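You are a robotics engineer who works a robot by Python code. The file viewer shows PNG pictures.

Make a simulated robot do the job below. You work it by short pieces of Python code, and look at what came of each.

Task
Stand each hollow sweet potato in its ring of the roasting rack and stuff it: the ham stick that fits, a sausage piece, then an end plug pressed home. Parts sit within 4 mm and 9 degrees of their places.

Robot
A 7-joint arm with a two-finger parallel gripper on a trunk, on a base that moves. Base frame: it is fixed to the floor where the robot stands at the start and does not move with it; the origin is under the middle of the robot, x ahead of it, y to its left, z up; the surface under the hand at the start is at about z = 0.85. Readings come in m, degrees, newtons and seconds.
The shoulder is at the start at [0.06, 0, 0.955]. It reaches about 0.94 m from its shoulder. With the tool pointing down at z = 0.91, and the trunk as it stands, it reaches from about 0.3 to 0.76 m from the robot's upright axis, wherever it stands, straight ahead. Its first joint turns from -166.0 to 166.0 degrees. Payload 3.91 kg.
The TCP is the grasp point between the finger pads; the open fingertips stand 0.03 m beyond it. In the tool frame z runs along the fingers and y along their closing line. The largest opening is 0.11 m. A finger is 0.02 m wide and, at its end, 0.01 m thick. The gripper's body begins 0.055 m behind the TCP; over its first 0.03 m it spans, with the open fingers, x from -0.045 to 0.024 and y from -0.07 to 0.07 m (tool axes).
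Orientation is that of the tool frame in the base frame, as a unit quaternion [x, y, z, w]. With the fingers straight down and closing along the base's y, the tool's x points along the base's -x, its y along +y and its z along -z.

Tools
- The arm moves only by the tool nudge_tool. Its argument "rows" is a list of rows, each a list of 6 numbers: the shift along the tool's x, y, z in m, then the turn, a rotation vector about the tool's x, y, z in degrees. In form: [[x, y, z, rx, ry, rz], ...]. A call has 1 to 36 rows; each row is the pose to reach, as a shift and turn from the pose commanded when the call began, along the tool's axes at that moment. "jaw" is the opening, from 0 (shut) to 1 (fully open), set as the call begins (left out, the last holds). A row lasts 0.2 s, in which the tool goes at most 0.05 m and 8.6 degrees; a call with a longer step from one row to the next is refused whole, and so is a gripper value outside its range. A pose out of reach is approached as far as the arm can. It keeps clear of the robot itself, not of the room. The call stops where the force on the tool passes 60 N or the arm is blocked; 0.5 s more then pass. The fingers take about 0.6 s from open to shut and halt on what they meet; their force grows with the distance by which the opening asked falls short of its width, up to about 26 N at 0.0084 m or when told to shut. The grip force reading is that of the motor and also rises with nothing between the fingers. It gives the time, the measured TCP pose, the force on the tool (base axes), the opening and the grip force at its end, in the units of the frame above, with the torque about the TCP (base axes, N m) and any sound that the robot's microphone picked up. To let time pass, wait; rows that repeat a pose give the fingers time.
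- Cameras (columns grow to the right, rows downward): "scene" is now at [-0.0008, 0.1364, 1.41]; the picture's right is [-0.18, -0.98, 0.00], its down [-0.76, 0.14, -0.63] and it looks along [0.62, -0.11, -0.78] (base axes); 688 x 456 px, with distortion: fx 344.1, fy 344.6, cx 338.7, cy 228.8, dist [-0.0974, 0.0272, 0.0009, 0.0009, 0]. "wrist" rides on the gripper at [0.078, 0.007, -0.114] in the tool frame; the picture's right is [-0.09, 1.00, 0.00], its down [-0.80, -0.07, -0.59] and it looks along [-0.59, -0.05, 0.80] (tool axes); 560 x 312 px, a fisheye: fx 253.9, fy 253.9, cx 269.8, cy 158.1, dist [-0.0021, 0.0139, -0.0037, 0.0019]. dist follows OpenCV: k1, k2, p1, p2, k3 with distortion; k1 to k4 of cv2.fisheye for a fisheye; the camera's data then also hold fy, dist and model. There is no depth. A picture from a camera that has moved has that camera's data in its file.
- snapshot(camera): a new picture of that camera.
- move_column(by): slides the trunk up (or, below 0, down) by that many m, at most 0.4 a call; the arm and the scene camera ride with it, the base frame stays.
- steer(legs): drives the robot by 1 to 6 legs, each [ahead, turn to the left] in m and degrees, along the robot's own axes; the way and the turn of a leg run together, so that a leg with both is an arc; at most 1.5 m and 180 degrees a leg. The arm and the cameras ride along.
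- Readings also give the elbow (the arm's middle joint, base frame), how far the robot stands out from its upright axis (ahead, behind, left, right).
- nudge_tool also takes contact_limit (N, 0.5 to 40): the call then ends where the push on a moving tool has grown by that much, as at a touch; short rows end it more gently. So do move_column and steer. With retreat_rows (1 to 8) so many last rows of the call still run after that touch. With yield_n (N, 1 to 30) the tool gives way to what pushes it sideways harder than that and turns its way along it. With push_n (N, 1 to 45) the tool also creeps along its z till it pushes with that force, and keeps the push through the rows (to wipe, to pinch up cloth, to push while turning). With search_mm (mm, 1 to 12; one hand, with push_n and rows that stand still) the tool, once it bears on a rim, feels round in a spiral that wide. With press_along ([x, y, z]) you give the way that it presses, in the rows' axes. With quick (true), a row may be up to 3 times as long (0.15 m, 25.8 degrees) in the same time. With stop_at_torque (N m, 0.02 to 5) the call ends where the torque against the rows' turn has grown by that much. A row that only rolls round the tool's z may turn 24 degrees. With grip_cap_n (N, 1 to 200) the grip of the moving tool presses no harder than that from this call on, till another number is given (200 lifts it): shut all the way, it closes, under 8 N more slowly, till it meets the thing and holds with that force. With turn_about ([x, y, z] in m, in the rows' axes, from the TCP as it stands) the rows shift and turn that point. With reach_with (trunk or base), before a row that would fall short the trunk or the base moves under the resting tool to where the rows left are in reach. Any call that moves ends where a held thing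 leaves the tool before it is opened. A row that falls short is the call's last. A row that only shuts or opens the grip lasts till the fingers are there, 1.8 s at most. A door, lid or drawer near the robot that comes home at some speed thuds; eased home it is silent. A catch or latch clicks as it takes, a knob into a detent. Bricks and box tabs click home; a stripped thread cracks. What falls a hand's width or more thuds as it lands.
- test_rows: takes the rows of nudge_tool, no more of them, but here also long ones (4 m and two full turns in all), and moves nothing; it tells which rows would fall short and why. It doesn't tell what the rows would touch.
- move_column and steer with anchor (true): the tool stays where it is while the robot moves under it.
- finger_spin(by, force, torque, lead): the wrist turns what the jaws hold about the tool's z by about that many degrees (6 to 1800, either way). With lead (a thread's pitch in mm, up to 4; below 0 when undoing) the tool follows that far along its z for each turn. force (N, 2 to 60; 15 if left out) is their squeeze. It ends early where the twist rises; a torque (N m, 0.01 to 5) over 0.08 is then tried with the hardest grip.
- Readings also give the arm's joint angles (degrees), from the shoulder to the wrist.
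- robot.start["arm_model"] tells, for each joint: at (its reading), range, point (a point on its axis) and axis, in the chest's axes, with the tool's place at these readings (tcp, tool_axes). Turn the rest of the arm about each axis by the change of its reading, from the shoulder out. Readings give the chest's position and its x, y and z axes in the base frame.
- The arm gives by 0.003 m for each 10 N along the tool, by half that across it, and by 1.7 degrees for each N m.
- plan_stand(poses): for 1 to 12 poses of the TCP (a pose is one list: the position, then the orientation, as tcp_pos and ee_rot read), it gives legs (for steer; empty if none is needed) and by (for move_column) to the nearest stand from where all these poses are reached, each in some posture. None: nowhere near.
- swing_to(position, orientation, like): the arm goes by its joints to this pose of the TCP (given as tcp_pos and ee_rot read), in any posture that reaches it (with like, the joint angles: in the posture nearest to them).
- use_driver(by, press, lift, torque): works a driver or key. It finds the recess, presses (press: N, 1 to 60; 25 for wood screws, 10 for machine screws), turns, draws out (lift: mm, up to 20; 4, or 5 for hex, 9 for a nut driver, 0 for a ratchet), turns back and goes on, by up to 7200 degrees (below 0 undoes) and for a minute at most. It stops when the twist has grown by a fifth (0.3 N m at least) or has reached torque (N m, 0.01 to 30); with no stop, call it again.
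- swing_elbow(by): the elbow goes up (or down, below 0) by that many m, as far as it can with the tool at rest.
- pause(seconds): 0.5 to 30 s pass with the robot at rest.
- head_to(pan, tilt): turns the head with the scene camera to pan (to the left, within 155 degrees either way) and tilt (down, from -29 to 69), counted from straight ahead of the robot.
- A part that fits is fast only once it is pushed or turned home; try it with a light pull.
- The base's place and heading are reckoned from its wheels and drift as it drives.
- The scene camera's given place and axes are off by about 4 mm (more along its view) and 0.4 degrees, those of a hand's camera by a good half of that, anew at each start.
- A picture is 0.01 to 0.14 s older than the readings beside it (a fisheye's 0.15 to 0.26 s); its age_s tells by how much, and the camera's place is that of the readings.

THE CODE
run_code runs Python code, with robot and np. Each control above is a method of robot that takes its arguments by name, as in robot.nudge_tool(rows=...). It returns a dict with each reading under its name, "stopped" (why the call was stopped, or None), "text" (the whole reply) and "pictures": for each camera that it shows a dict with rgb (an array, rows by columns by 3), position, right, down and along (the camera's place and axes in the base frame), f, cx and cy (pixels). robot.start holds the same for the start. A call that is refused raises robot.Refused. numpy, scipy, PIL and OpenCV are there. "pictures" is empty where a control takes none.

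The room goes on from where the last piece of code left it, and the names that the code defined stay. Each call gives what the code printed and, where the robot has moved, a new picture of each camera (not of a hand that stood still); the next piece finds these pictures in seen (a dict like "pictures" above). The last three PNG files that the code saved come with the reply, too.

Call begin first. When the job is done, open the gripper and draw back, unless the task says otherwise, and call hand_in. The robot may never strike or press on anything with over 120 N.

Request:
begin()

```text
The code runs in /workdir/runs/start0.
clock: 0.0
tcp_pos: [0.2614, 0.3177, 1.1243]
ee_rot: [0.0, 1.0, 0.001, 0.001]
ft_force: [0.1, -0.2, 0.3]
moment: [0.01, 0.01, -0.01]
opening: 0.11
grip_force: 0.0
joint angles: [-53.7, -2.0, 3.8, 99.4, 0.1, 82.6, 57.5]
elbow: [0.0731, 0.0201, 1.3355]
trunk travel left (down, up): [-0.4, 0.21]
robot x, y, heading: [-0.0016, 0.0004, -0.1]
stands out: [0.315, 0.25, 0.388, 0.258]
chest position: [0.001, -0.0002, 0.9559]
chest axes: [[1.0, 0.0, 0.0], [0.0, 1.0, -0.0002], [0.0, 0.0002, 1.0]]
head pan, tilt: [-10.3, 50.9]
at 0 s; pictures: scene, wrist
```

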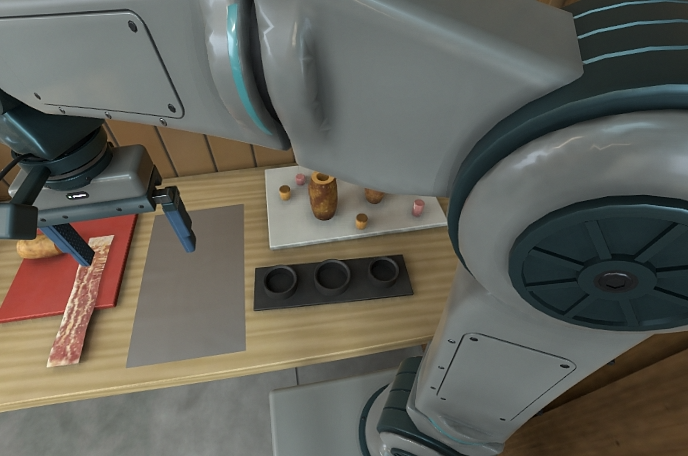

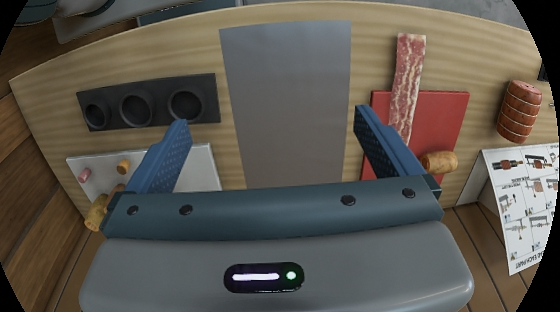

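```python
import numpy as np, cv2
from PIL import Image
s=robot.start
for k,v in s.items():
    if k!='pictures': print(k,':',v)
for c,p in s['pictures'].items():
    print(c,{k:(v if k!='rgb' else v.shape) for k,v in p.items()})
def save(img,name,scale=2,box=None):
    if box is not None:
        img=img[box[1]:box[3],box[0]:box[2]]
    im=cv2.resize(img,None,fx=scale,fy=scale,interpolation=cv2.INTER_CUBIC)
    Image.fromarray(im).save(name)
save(s['pictures']['scene']['rgb'],'a.png',4,(230,140,480,330))
save(s['pictures']['wrist']['rgb'],'b.png',3)
```

```text
stopped : None
text : clock: 0.0
tcp_pos: [0.2614, 0.3177, 1.1243]
ee_rot: [0.0, 1.0, 0.001, 0.001]
ft_force: [0.1, -0.2, 0.3]
moment: [0.01, 0.01, -0.01]
opening: 0.11
grip_force: 0.0
joint angles: [-53.7, -2.0, 3.8, 99.4, 0.1, 82.6, 57.5]
elbow: [0.0731, 0.0201, 1.3355]
trunk travel left (down, up): [-0.4, 0.21]
robot x, y, heading: [-0.0016, 0.0004, -0.1]
stands out: [0.315, 0.25, 0.388, 0.258]
chest position: [0.001, -0.0002, 0.9559]
chest axes: [[1.0, 0.0, 0.0], [0.0, 1.0, -0.0002], [0.0, 0.0002, 1.0]]
head pan, tilt: [-10.3, 50.9]
clock : 0.0
tcp_pos : [0.2614, 0.3177, 1.1243]
ee_rot : [0.0, 1.0, 0.001, 0.001]
ft_force : [0.1, -0.2, 0.3]
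moment : [0.01, 0.01, -0.01]
opening : 0.11
grip_force : 0.0
joint angles : [-53.7, -2.0, 3.8, 99.4, 0.1, 82.6, 57.5]
elbow : [0.0731, 0.0201, 1.3355]
trunk travel left (down, up) : [-0.4, 0.21]
robot x, y, heading : [-0.0016, 0.0004, -0.1]
stands out : [0.315, 0.25, 0.388, 0.258]
chest position : [0.001, -0.0002, 0.9559]
chest axes : [[1.0, 0.0, 0.0], [0.0, 1.0, -0.0002], [0.0, 0.0002, 1.0]]
head pan, tilt : [-10.3, 50.9]
arm_model : {'at': [-53.72, -1.99, 3.83, 99.43, 0.13, 82.56, 57.54], 'range': [[-164.0, 164.0], [-84.0, 118.0], [-147.0, 147.0], [2.0, 147.0], [-164.0, 164.0], [-115.0, 115.0], [-172.0, 172.0]], 'point': [[0.06, -0.0001, -0.1599], [0.06, -0.0001, 0.0001], [0.0577, -0.0034, 0.114], [0.0724, 0.021, 0.3811], [0.1346, 0.1189, 0.4041], [0.2613, 0.318, 0.3734], [0.2613, 0.318, 0.3034]], 'axis': [[0.0, 0.0002, -1.0], [-0.8062, 0.5917, 0.0001], [-0.0206, -0.0282, 0.9994], [-0.8439, 0.5365, -0.0022], [0.5323, 0.8367, -0.1293], [-0.8437, 0.5368, 0.0], [0.0001, 0.0002, -1.0]], 'slides': [False, False, False, False, False, False, False], 'tcp': [0.2613, 0.318, 0.1684], 'tool_axes': [[-1.0, 0.0, -0.0001], [0.0, 1.0, 0.0002], [0.0001, 0.0002, -1.0]]}
scene {'position': array([-8.000e-04,  1.364e-01,  1.410e+00]), 'right': array([-1.794e-01, -9.838e-01,  2.000e-04]), 'down': array([-0.7631,  0.139 , -0.6312]), 'along': array([ 0.6209, -0.1133, -0.7756]), 'f': 344.1, 'cx': 338.7, 'cy': 228.8, 'fy': 344.6, 'dist': array([-0.0974,  0.0272,  0.0009,  0.0009,  0.    ]), 'model': 'radial', 'age_s': 0.041, 'rgb': (456, 688, 3)}
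wrist {'position': array([0.1832, 0.3253, 1.2364]), 'right': array([8.690e-02, 9.962e-01, 4.000e-04]), 'down': array([ 0.8004, -0.0701,  0.5953]), 'along': array([ 0.593 , -0.0515, -0.8036]), 'f': 253.9, 'cx': 269.8, 'cy': 158.1, 'fy': 253.9, 'dist': array([-0.0021,  0.0139, -0.0037,  0.0019]), 'model': 'fisheye', 'age_s': 0.181, 'rgb': (312, 560, 3)}
at 0 s; pictures: a.png, b.png
```

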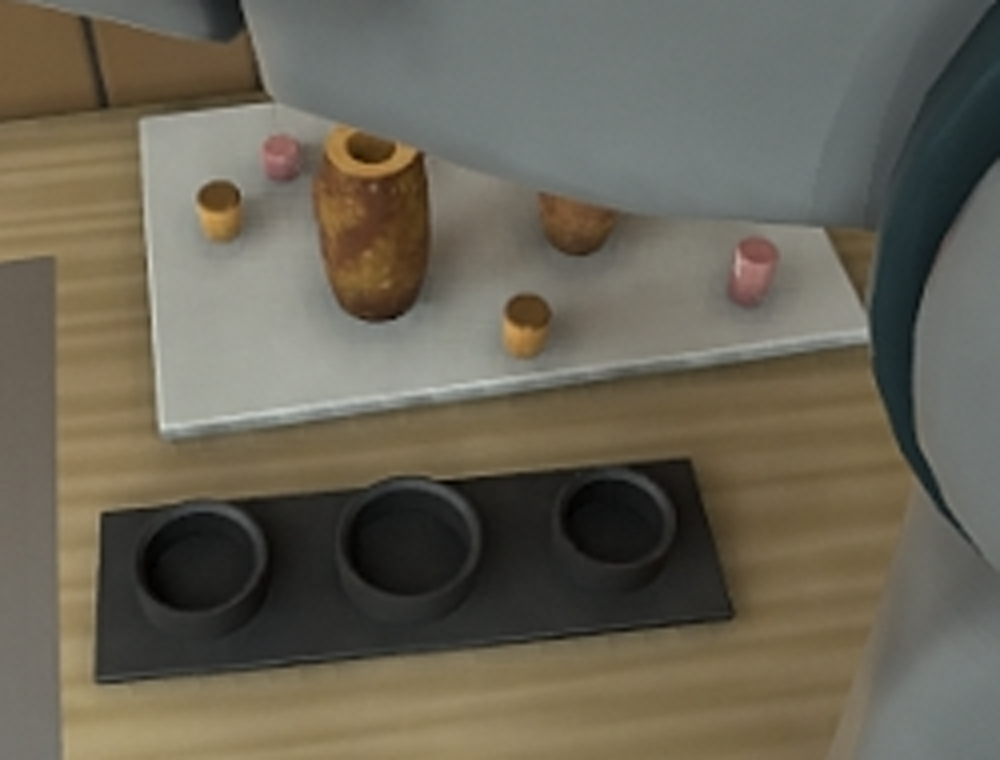

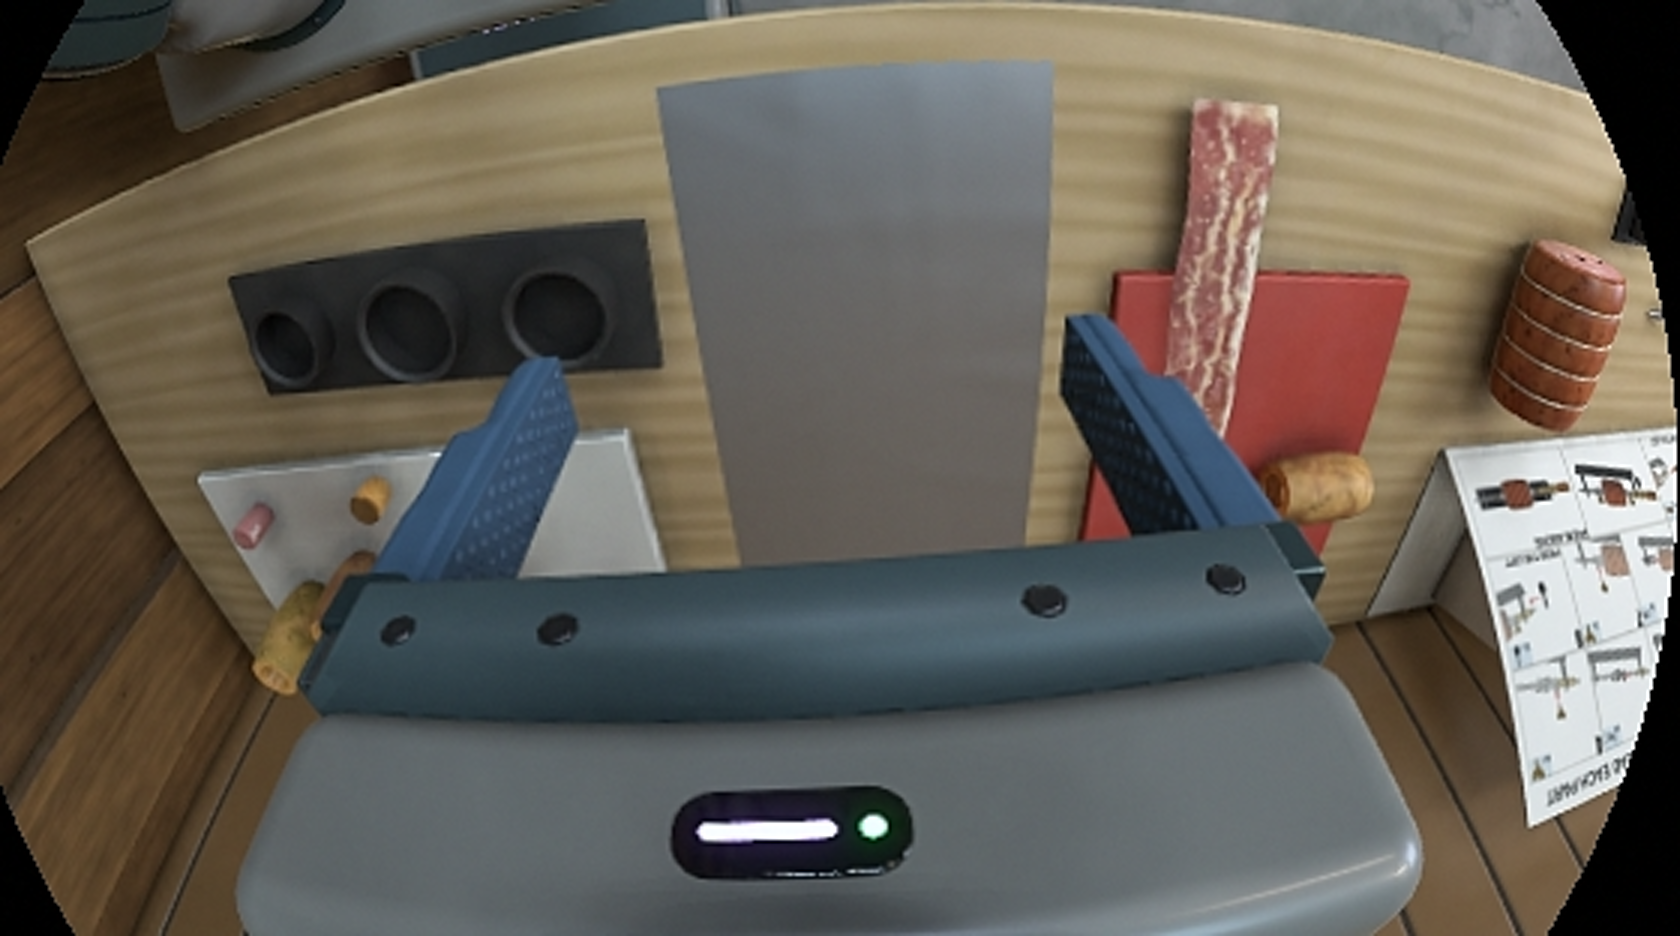

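```python
from scipy.spatial.transform import Rotation as R
def ray(p,u,v):
    K=np.array([[p['f'],0,p['cx']],[0,p.get('fy',p['f']),p['cy']],[0,0,1.]])
    pt=np.array([[[u,v]]],float)
    if p['model']=='fisheye':
        xd=(u-p['cx'])/p['f']; yd=(v-p['cy'])/p['fy']; td=np.hypot(xd,yd); k=p['dist']; t=td
        for i in range(20):
            t=td/(1+k[0]*t**2+k[1]*t**4+k[2]*t**6+k[3]*t**8)
        d=np.array([np.sin(t)*xd/max(td,1e-9),np.sin(t)*yd/max(td,1e-9),np.cos(t)])
    else:
        x=cv2.undistortPointsIter(pt,K,np.array(p['dist']),None,None,(3,50,1e-9))[0,0]; d=np.array([x[0],x[1],1.])
    w=d[0]*np.array(p['right'])+d[1]*np.array(p['down'])+d[2]*np.array(p['along'])
    return np.array(p['position']),w/np.linalg.norm(w)
def hit(p,u,v,z):
    o,d=ray(p,u,v); return o+d*(z-o[2])/d[2]
def proj(p,X):
    X=np.atleast_2d(X)-np.array(p['position'])
    x=X@np.array(p['right']);y=X@np.array(p['down']);z=X@np.array(p['along'])
    k=p['dist']
    if p['model']=='fisheye':
        r=np.hypot(x,y);t=np.arctan2(r,z);td=t*(1+k[0]*t**2+k[1]*t**4+k[2]*t**6+k[3]*t**8)
        xd=td*x/np.maximum(r,1e-12);yd=td*y/np.maximum(r,1e-12)
    else:
        x=x/z;y=y/z;r2=x*x+y*y;c=1+k[0]*r2+k[1]*r2**2+k[4]*r2**3
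        xd=x*c+2*k[2]*x*y+k[3]*(r2+2*x*x);yd=y*c+k[2]*(r2+2*y*y)+2*k[3]*x*y
    return np.stack([p['f']*xd+p['cx'],p['fy']*yd+p['cy']],1)
def tri(obs):
    A=np.zeros((3,3));b=np.zeros(3)
    for p,u,v in obs:
        o,d=ray(p,u,v);M=np.eye(3)-np.outer(d,d);A+=M;b+=M@o
    X=np.linalg.solve(A,b)
    return X,[np.round(proj(p,X)[0]-[u,v],1).tolist() for p,u,v in obs]
np.set_printoptions(precision=4,suppress=True)
sc=s['pictures']['scene']; wr=s['pictures']['wrist']
for n,(u,v) in dict(r1=(281,279),r2=(332,274),r3=(384,269),pot=(323,215),tl=(265,170),bl=(271,248),br=(447,224),edge=(300,362),edge2=(0,411),corner=(430,343)).items():
    print(n,hit(sc,u,v,0.85 if n[0]!='r' else 0.875))
print(tri([(sc,254,310),(wr,644/3,220/3)]))
print(tri([(sc,413,294),(wr,230/3,277/3)]))
print(tri([(sc,255,268),(wr,662/3,366/3)]))
print(tri([(sc,246,350),(wr,657/3,89/3)]))
print(tri([(sc,126,367),(wr,1052/3,61/3)]))
```

```text
r1 [0.3317 0.1813 0.875 ]
r2 [0.3258 0.0891 0.875 ]
r3 [ 0.3192 -0.0065  0.875 ]
pot [0.4915 0.0812 0.85  ]
tl [0.6632 0.1996 0.85  ]
bl [0.423  0.1978 0.85  ]
br [ 0.419 -0.176  0.85 ]
edge [0.1864 0.1658 0.85  ]
edge2 [0.183  0.6412 0.85  ]
corner [ 0.1781 -0.0516  0.85  ]
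(array([0.2878, 0.2327, 0.8629]), [[0.5, -1.5], [0.6, -1.7]])
(array([ 0.2719, -0.0506,  0.8574]), [[0.2, -1.8], [0.4, -1.6]])
(array([0.3711, 0.2278, 0.8678]), [[0.2, -1.2], [0.3, -1.4]])
(array([0.2219, 0.2491, 0.8554]), [[1.0, -1.9], [1.1, -2.0]])
(array([0.2206, 0.4424, 0.8607]), [[1.8, -1.4], [1.6, -1.3]])
at 0 s; pictures: none, as the robot has not moved
```

```python
last=dict(s)
def upd(r):
    global last
    last=r
    return r
def brief(r):
    print('t',r.get('clock'),'pos',r['tcp_pos'],'rot',r['ee_rot'],'F',r['ft_force'],'M',r['moment'],'open',r['opening'],'gf',r['grip_force'],'stop',r['stopped'])
r=robot.head_to(pan=45,tilt=35); print(r['text']); 
p1=r['pictures'].get('scene') or robot.snapshot(camera='scene')['pictures']['scene']
save(p1['rgb'],'a.png',2)
r=robot.head_to(pan=-70,tilt=35); 
p2=r['pictures'].get('scene') or robot.snapshot(camera='scene')['pictures']['scene']
save(p2['rgb'],'b.png',1)
r=robot.head_to(pan=150,tilt=45); 
p3=r['pictures'].get('scene') or robot.snapshot(camera='scene')['pictures']['scene']
save(p3['rgb'],'c.png',1)
r=robot.head_to(pan=-10,tilt=50); upd(r)
```

```text
clock: 1.6
tcp_pos: [0.2614, 0.3177, 1.1244]
ee_rot: [0.0, 1.0, 0.001, 0.001]
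ft_force: [0.0, 0.2, -0.3]
moment: [-0.03, 0.03, 0.0]
opening: 0.11
grip_force: 0.1
joint angles: [-53.7, -2.0, 3.8, 99.4, 0.1, 82.6, 57.5]
elbow: [0.0731, 0.0201, 1.3355]
trunk travel left (down, up): [-0.4, 0.21]
robot x, y, heading: [-0.0016, 0.0004, -0.1]
stands out: [0.315, 0.25, 0.388, 0.258]
chest position: [0.001, -0.0002, 0.9559]
chest axes: [[1.0, 0.0, 0.0], [0.0, 1.0, -0.0002], [0.0, 0.0002, 1.0]]
head pan, tilt: [45.0, 34.9]
at 10 s; pictures: scene, wrist, a.png, b.png, c.png
```

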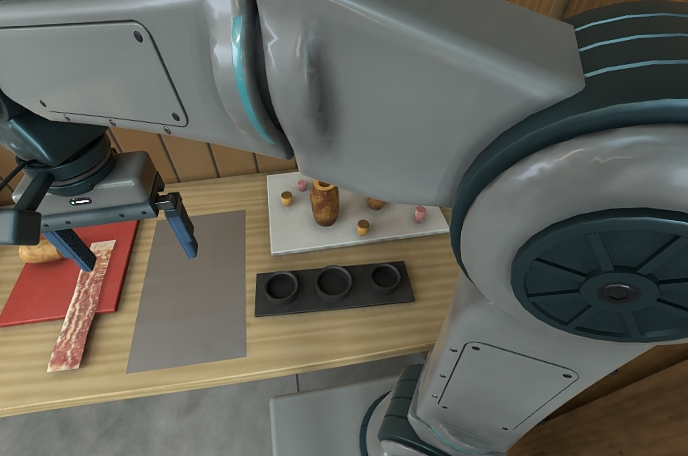

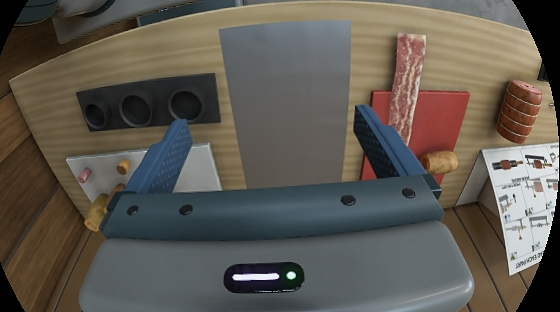

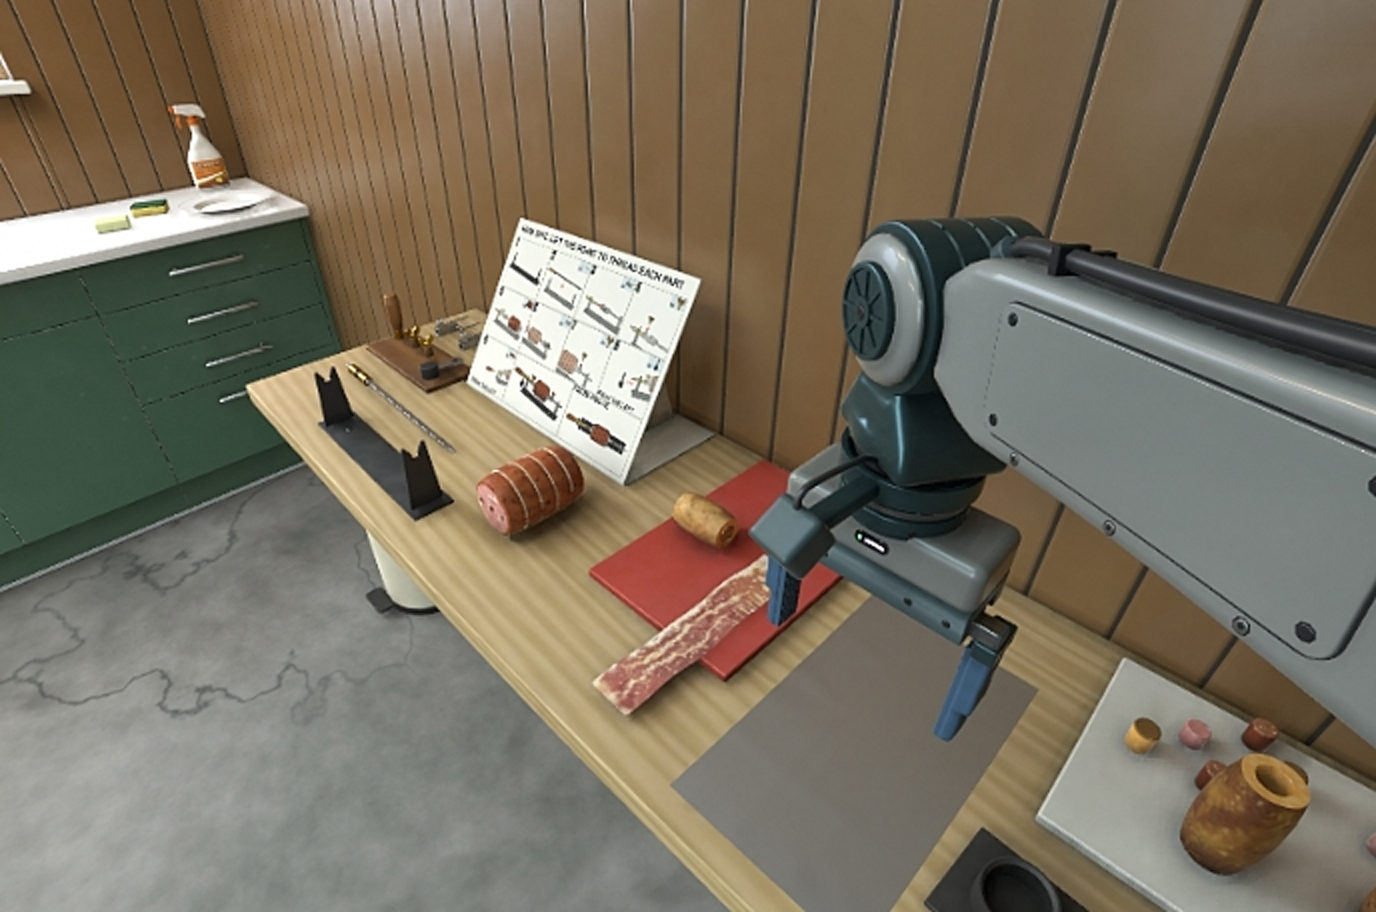

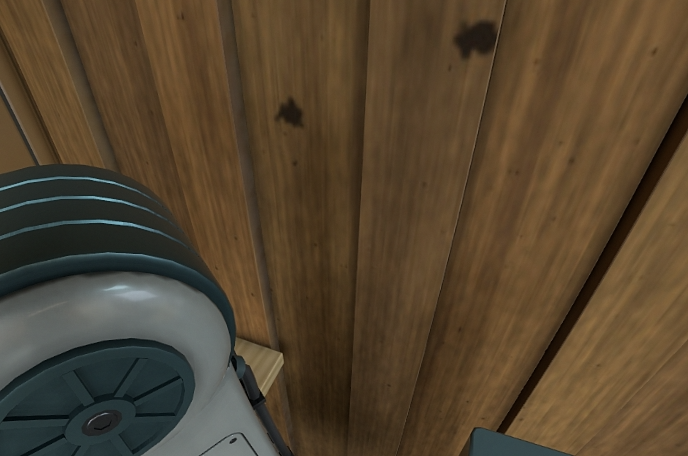

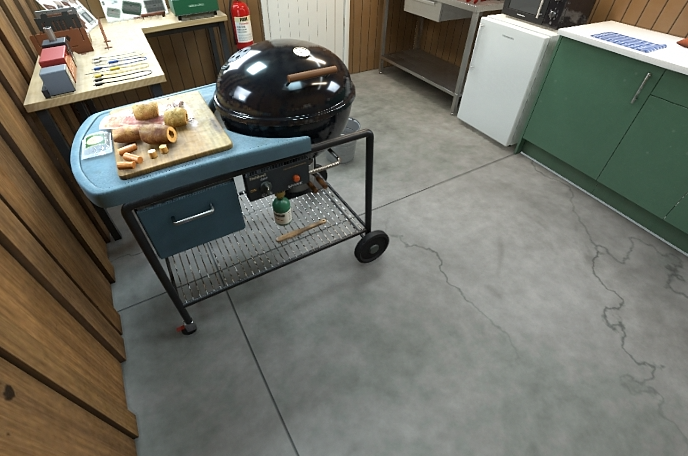

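```python
print('right edge',hit(wr,28/3,243/3,0.855),hit(wr,255/3,660/3,0.855),'back',hit(p1,1000/2,590/2,0.855),hit(p1,770/2,463/2,0.855))
def pose():
    return np.array(last['tcp_pos'],float),R.from_quat(last['ee_rot'])
def down(yaw=0,tilt=0):
    # yaw about base z (deg); tilt>0 : fingers point forward (away along hand heading)
    return R.from_euler('z',yaw,degrees=True)*R.from_euler('y',-tilt,degrees=True)*R.from_quat([0,1,0,0])
def mkrows(wps,step=0.03,astep=6,hold=1,p0=None,R0=None):
    if p0 is None: p0,R0=pose()
    rows=[];pa,Ra=p0,R0
    for pb,Rb in wps:
        pb=np.array(pb,float)
        if Rb is None: Rb=Ra
        rv=(Ra.inv()*Rb).as_rotvec()
        n=max(1,int(np.ceil(max(np.linalg.norm(pb-pa)/step,np.degrees(np.linalg.norm(rv))/astep))))
        for i in range(1,n+1):
            t=i/n;p=pa+(pb-pa)*t;Rr=Ra*R.from_rotvec(rv*t)
            rows.append(list(R0.inv().apply(p-p0))+list(np.degrees((R0.inv()*Rr).as_rotvec())))
        pa,Ra=pb,Rb
    rows+= [rows[-1]]*hold
    return [[float(x) for x in r] for r in rows]
def go(p,Rb=None,step=0.03,astep=6,hold=1,quiet=False,via=[],**kw):
    rows=mkrows(list(via)+[(p,Rb)],step,astep,hold)
    assert len(rows)<=36,len(rows)
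    r=upd(robot.nudge_tool(rows=rows,**kw))
    if not quiet or r['stopped']: brief(r)
    return r
def test(p,Rb=None):
    return robot.test_rows(rows=mkrows([(p,Rb)],0.05,8,0))['text']
def snap(c):
    return robot.snapshot(camera=c)['pictures'][c]
print(test([0.38,0.05,1.12],down()))
r=go([0.38,0.05,1.12],down())
print(r['text'])
```

```text
right edge [ 0.1983 -0.2646  0.855 ] [ 0.6478 -0.2754  0.855 ] back [0.6477 0.3406 0.855 ] [0.6567 0.6941 0.855 ]
every row is in reach
t 13.0 pos [0.3795, 0.0487, 1.1204] rot [0.0, 1.0, 0.001, 0.001] F [0.7, -0.5, 0.0] M [-0.04, 0.0, 0.03] open 0.11 gf 0.0 stop None
clock: 13.0
tcp_pos: [0.3795, 0.0487, 1.1204]
ee_rot: [0.0, 1.0, 0.001, 0.001]
ft_force: [0.7, -0.5, 0.0]
moment: [-0.04, 0.0, 0.03]
opening: 0.11
grip_force: 0.0
joint angles: [-34.4, -10.7, -21.6, 107.7, -3.9, 82.2, 13.7]
elbow: [0.0403, -0.0349, 1.3348]
joints allow a turn about the tool's z of: [160.0, -240.0]
trunk travel left (down, up): [-0.4, 0.21]
robot x, y, heading: [-0.0016, 0.0004, -0.1]
stands out: [0.428, 0.25, 0.258, 0.258]
chest position: [0.001, -0.0003, 0.9559]
chest axes: [[1.0, 0.0, 0.0], [0.0, 1.0, -0.0001], [0.0, 0.0001, 1.0]]
head pan, tilt: [-10.0, 50.0]
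at 13 s; pictures: scene, wrist
```

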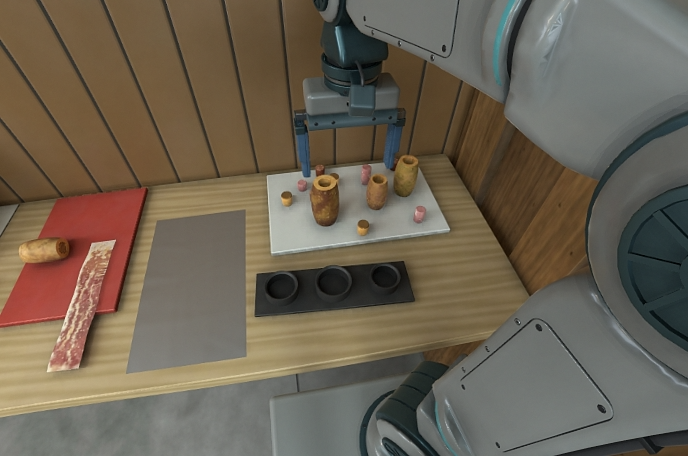

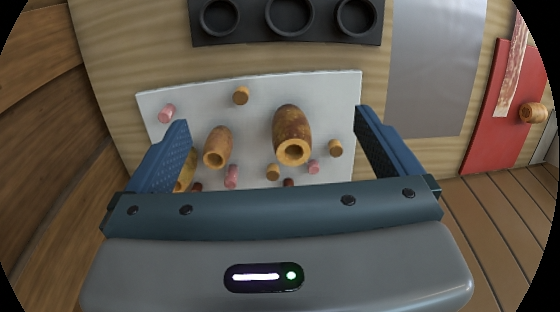

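```python
V={}
V['s1']=seen['scene'];V['w1']=seen['wrist']
save(seen['scene']['rgb'],'a.png',6,(255,140,465,270))
save(seen['wrist']['rgb'][::-1,::-1],'b.png',5,(180,100,440,312))
r=go([0.52,0.03,1.10],down())
V['w2']=r['pictures']['wrist'];V['s2']=r['pictures']['scene']
save(V['w2']['rgb'][::-1,::-1],'c.png',4,(120,110,480,312))
```

```text
t 14.6 pos [0.521, 0.0341, 1.0974] rot [0.0, 1.0, 0.001, 0.0] F [-0.4, 0.8, 0.5] M [-0.01, 0.02, 0.03] open 0.11 gf 0.0 stop None
Traceback (most recent call last):
  File "code5", line 7, in <module>
    V['w2']=r['pictures']['wrist'];V['s2']=r['pictures']['scene']
            ~~~~~~~~~~~~~^^^^^^^^^
KeyError: 'wrist'
at 15 s; pictures: scene, wrist, a.png, b.png
```

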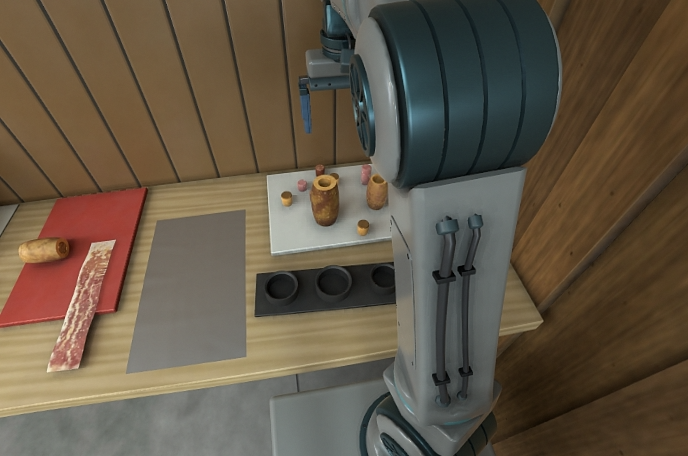

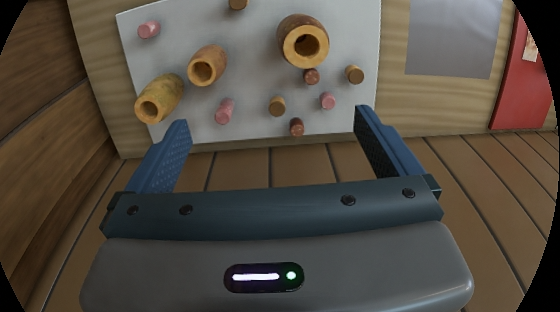

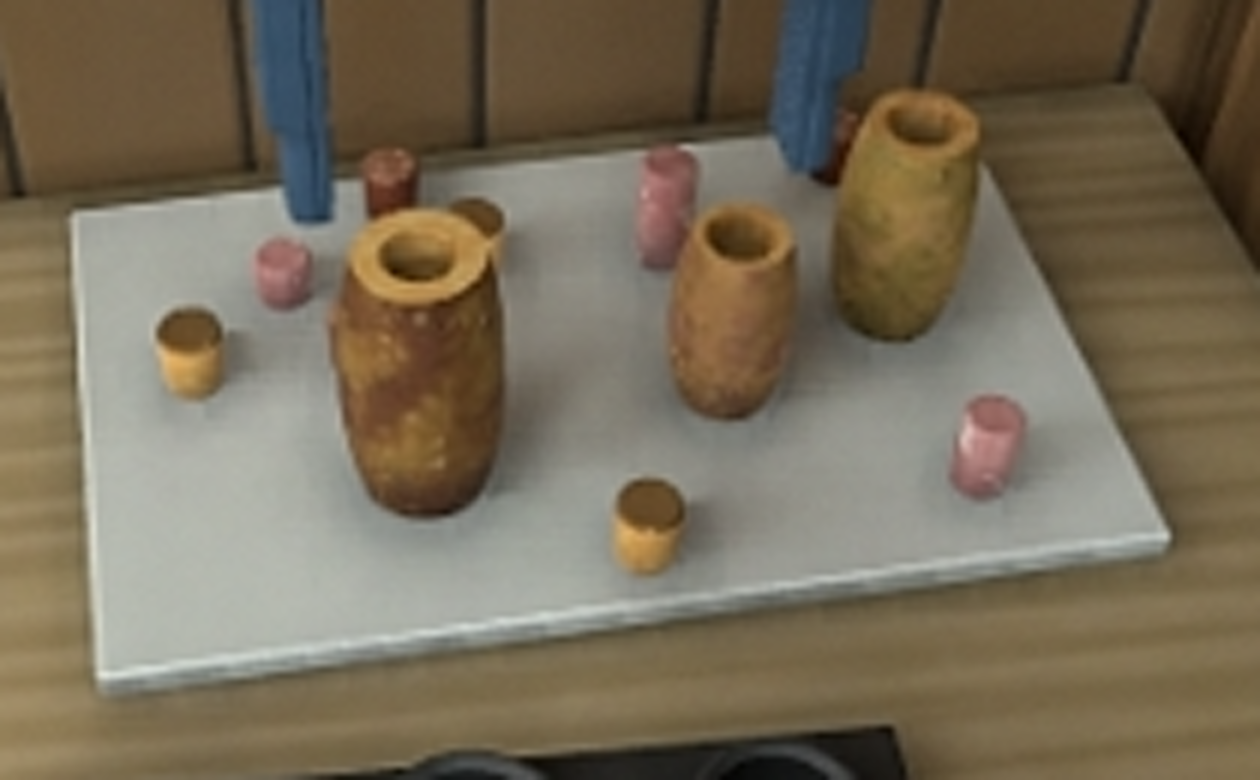

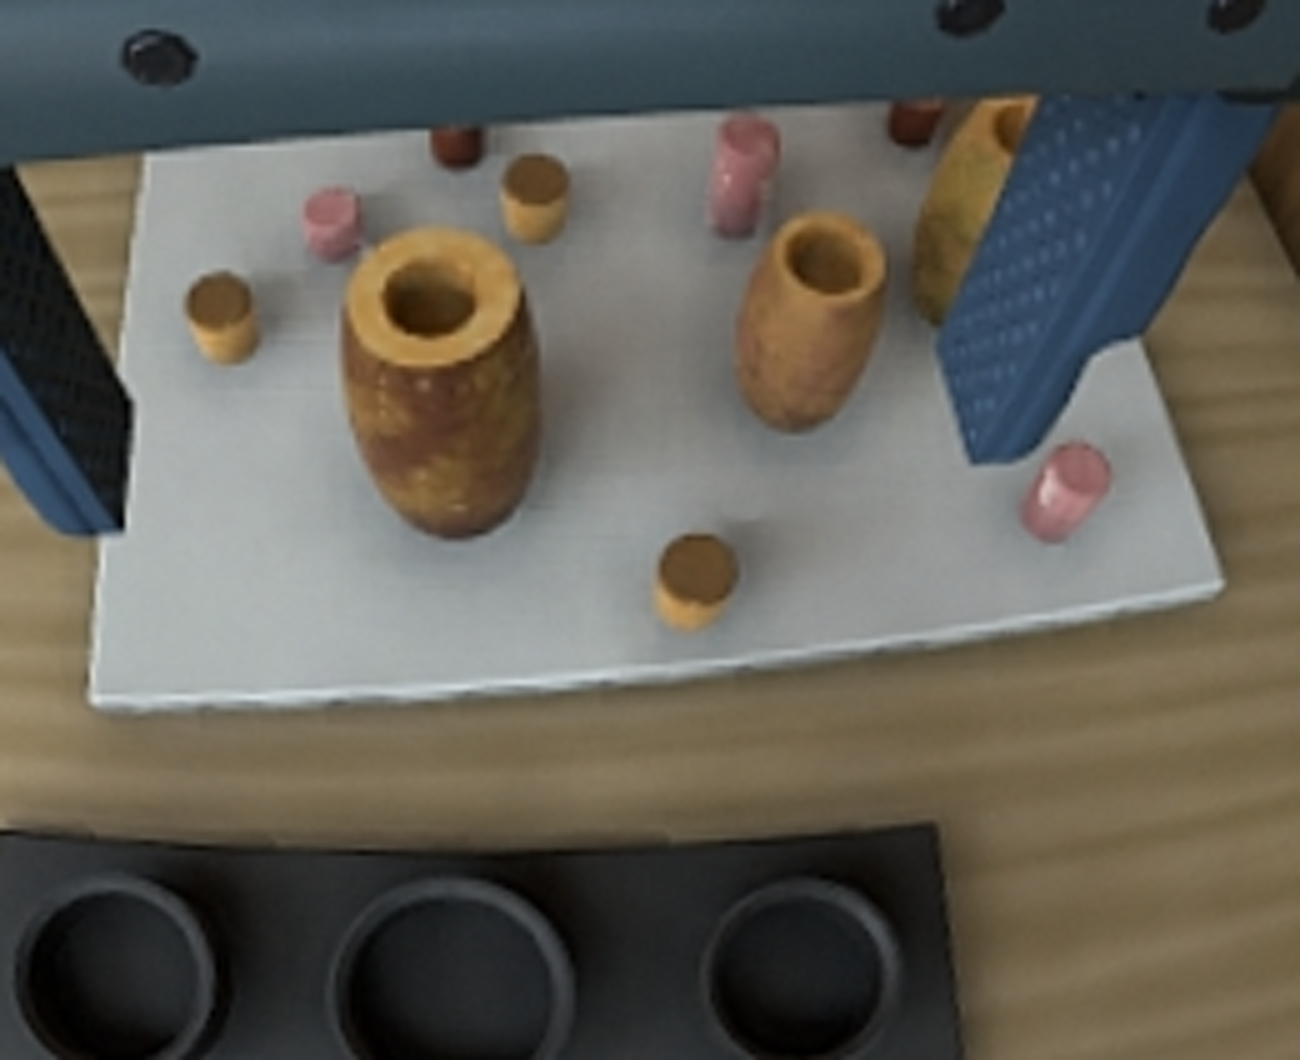

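```python
r=upd(robot.pause(seconds=0.5)); print(r['text'])
V['w2']=snap('wrist')
save(V['w2']['rgb'][::-1,::-1],'a.png',4,(160,150,460,312))
def look(name,p,Rb=None,**kw):
    go(p,Rb,hold=2,quiet=True,**kw)
    r=upd(robot.pause(seconds=0.5)); brief(r)
    V[name]=snap('wrist'); V[name]['tcp']=pose()
    return V[name]
look('w3',[0.50,0.08,1.06],down(0,-15))
save(V['w3']['rgb'][::-1,::-1],'b.png',3,(0,100,560,312))
print(last['text'])
```

```text
clock: 15.1
tcp_pos: [0.5206, 0.034, 1.0977]
ee_rot: [0.0, 1.0, 0.001, 0.001]
ft_force: [-0.3, 0.7, 0.1]
mean force: [0.04, 0.2, 0.2]
moment: [0.01, -0.03, 0.01]
opening: 0.11
grip_force: 0.0
joint angles: [-29.9, 12.7, -31.5, 87.9, 6.7, 81.3, -2.0]
elbow: [0.1675, 0.0402, 1.3188]
trunk travel left (down, up): [-0.4, 0.21]
robot x, y, heading: [-0.0016, 0.0004, -0.1]
stands out: [0.566, 0.25, 0.258, 0.258]
chest position: [0.001, -0.0003, 0.9558]
chest axes: [[1.0, 0.0, 0.0], [0.0, 1.0, -0.0001], [0.0, 0.0001, 1.0]]
head pan, tilt: [-10.0, 50.0]
t 16.9 pos [0.5009, 0.077, 1.0609] rot [0.0, 0.991, -0.002, -0.134] F [-0.7, -0.5, 0.7] M [0.01, 0.03, 0.03] open 0.11 gf 0.0 stop None
clock: 16.9
tcp_pos: [0.5009, 0.077, 1.0609]
ee_rot: [0.0, 0.991, -0.002, -0.134]
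ft_force: [-0.7, -0.5, 0.7]
mean force: [-0.19, 0.0, -0.47]
moment: [0.01, 0.03, 0.03]
opening: 0.11
grip_force: 0.0
joint angles: [-30.6, 19.7, -28.9, 85.7, 9.6, 92.5, 1.0]
elbow: [0.2036, 0.0663, 1.3009]
trunk travel left (down, up): [-0.4, 0.21]
robot x, y, heading: [-0.0016, 0.0004, -0.1]
stands out: [0.604, 0.25, 0.258, 0.258]
chest position: [0.001, -0.0003, 0.9558]
chest axes: [[1.0, 0.0, -0.0001], [0.0, 1.0, -0.0001], [0.0001, 0.0001, 1.0]]
head pan, tilt: [-10.0, 50.0]
at 17 s; pictures: scene, wrist, a.png, b.png
```

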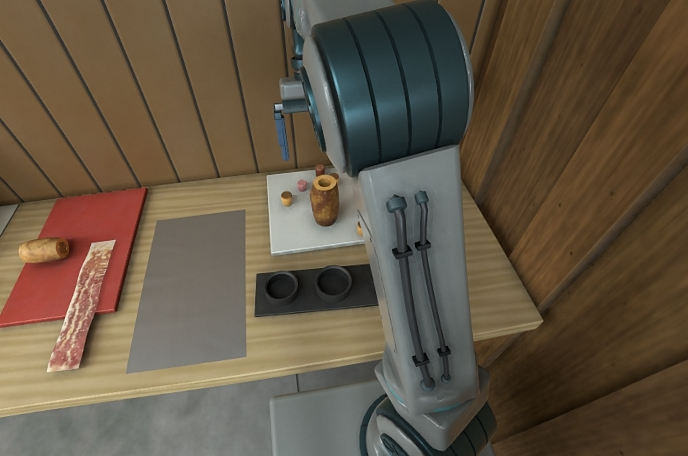

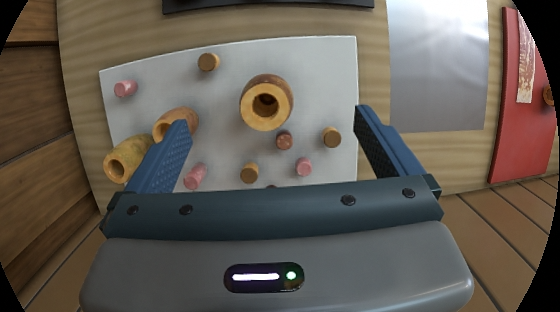

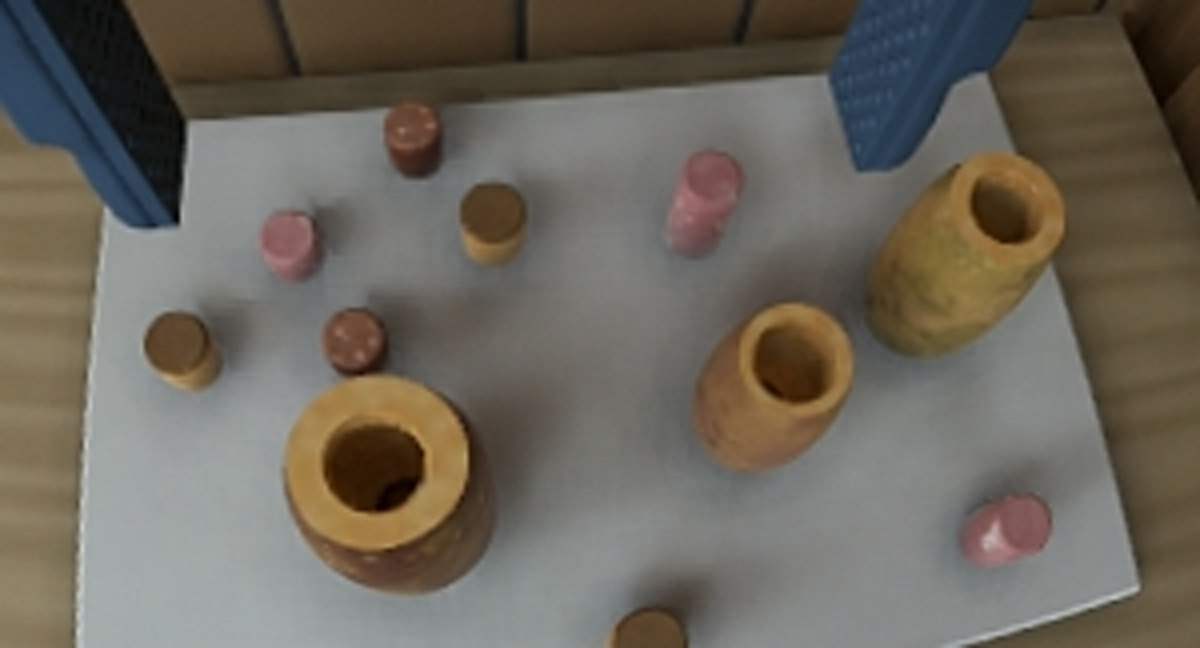

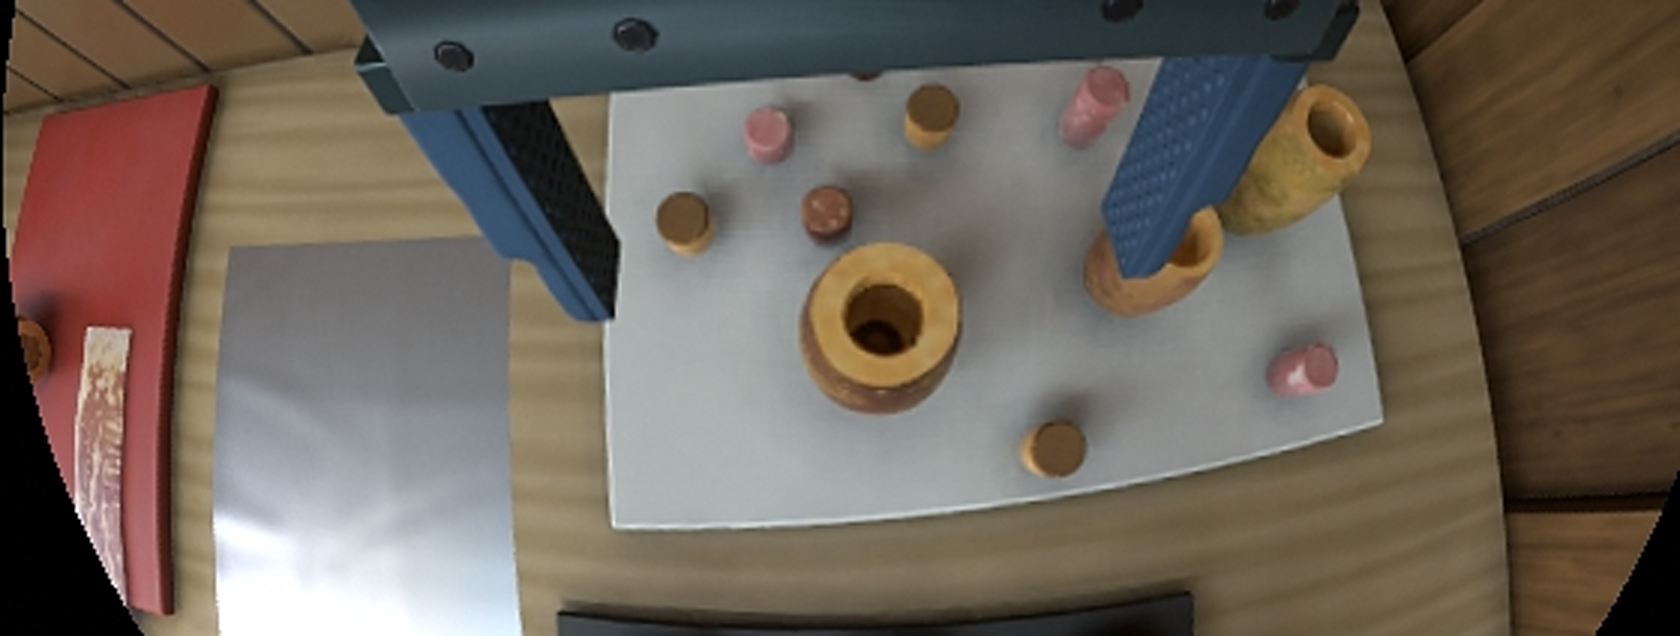

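```python
def unf(X,Y,sc,x0,y0):
    return 559-(x0+(X+.5)/sc-.5),311-(y0+(Y+.5)/sc-.5)
O={ 'w1':dict(PA=(429,298),PB=(828,256),G1=(219,298),G2=(535,177),G3=(697,567),H1=(332,209),H3=(749,135),H2=(1082,465),tbl=(91,700),tbr=(1224,585)),
    'w2':dict(PA=(374,465),PB=(793,357),PC=(1005,207),G1=(177,342),G2=(493,212),H1=(290,235),H3=(713,175),H2=(1026,520),S1=(354,338),S2=(413,124),tbr=(1139,590)),
    'w3':dict(PA=(883,317),PC=(1333,128),G1=(683,217),G2=(933,108),G3=(1058,448),H1=(769,129),H3=(1106,88),H2=(1318,366),S1=(827,210),tbl=(613,525),tbr=(1382,420))}
C={'w1':(5,180,100),'w2':(4,160,150),'w3':(3,0,100)}
P={}
for n in 'PA PB PC G1 G2 G3 H1 H2 H3 S1 tbl tbr'.split():
    obs=[(V[k],*unf(*O[k][n],*C[k])) for k in O if n in O[k]]
    P[n],res=tri(obs);print(n,P[n],res)
P['S2']=hit(V['w2'],*unf(413,124,*C['w2']),0.885);print(P['S2'])
print('S3 base',hit(V['w1'],*unf(912,125,*C['w1']),0.865))
```

```text
PA [0.4934 0.0704 0.9628] [[-0.1, -0.2], [0.7, 0.2], [-0.7, 0.1]]
PB [ 0.5178 -0.0462  0.9356] [[0.3, -0.1], [-0.5, 0.1]]
PC [ 0.5503 -0.1203  0.9468] [[0.0, 0.0], [0.0, -0.0]]
G1 [0.553  0.1463 0.8874] [[-0.1, -0.1], [0.3, 0.2], [-0.3, -0.0]]
G2 [0.5952 0.0353 0.8886] [[0.2, -0.3], [0.5, 0.1], [-0.8, 0.3]]
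G3 [ 0.4448 -0.0004  0.8832] [[0.4, -0.2], [-0.6, 0.2]]
H1 [0.5945 0.1086 0.8799] [[-0.1, -0.1], [0.4, -0.3], [-0.4, 0.5]]
H2 [ 0.4591 -0.1276  0.8912] [[0.8, -0.7], [0.5, 0.0], [-1.5, 0.7]]
H3 [ 0.5926 -0.0397  0.9066] [[0.3, -0.4], [0.4, -0.2], [-1.0, 0.8]]
S1 [0.5556 0.0858 0.8767] [[-0.0, -0.2], [-0.0, 0.2]]
tbl [0.423  0.1906 0.8553] [[-0.1, -0.0], [0.1, 0.0]]
tbr [ 0.4225 -0.1888  0.8547] [[0.6, -0.5], [0.0, 0.6], [-0.8, -0.2]]
[0.6351 0.0615 0.885 ]
S3 base [ 0.6316 -0.1219  0.865 ]
at 17 s; pictures: none, as the robot has not moved
```

```python
for p,Rb in [([0.325,0.0,0.93],down()),([0.325,0.09,0.96],down()),([0.635,-0.12,0.90],down())]:
    print(test(p,Rb))
look('w4',[0.50,0.03,1.06],down(60,0))
save(V['w4']['rgb'][::-1,::-1],'a.png',3,(0,100,560,312))
look('w5',[0.47,0.10,1.06],down(100,0))
save(V['w5']['rgb'][::-1,::-1],'b.png',3,(0,100,560,312))
print(last['text'])
```

```text
every row is in reach
every row is in reach
every row is in reach
t 20.1 pos [0.4982, 0.0302, 1.0589] rot [-0.497, 0.868, -0.002, 0.002] F [0.3, 0.5, -0.3] M [-0.03, -0.03, -0.02] open 0.11 gf 0.1 stop None
t 22.6 pos [0.4696, 0.1023, 1.0604] rot [0.768, -0.64, 0.0, 0.003] F [0.6, 0.6, -0.3] M [0.02, 0.02, 0.03] open 0.11 gf 0.1 stop None
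clock: 22.6
tcp_pos: [0.4696, 0.1023, 1.0604]
ee_rot: [0.768, -0.64, 0.0, 0.003]
ft_force: [0.6, 0.6, -0.3]
mean force: [0.03, -0.18, 0.49]
moment: [0.02, 0.02, 0.03]
opening: 0.11
grip_force: 0.1
joint angles: [-26.5, 6.1, -13.6, 100.4, 1.3, 73.9, -87.8]
elbow: [0.1343, 0.027, 1.3286]
trunk travel left (down, up): [-0.4, 0.21]
robot x, y, heading: [-0.0016, 0.0004, -0.1]
stands out: [0.541, 0.25, 0.258, 0.258]
chest position: [0.001, -0.0003, 0.9558]
chest axes: [[1.0, 0.0, 0.0], [0.0, 1.0, -0.0001], [0.0, 0.0001, 1.0]]
head pan, tilt: [-10.0, 50.0]
at 23 s; pictures: scene, wrist, a.png, b.png
```

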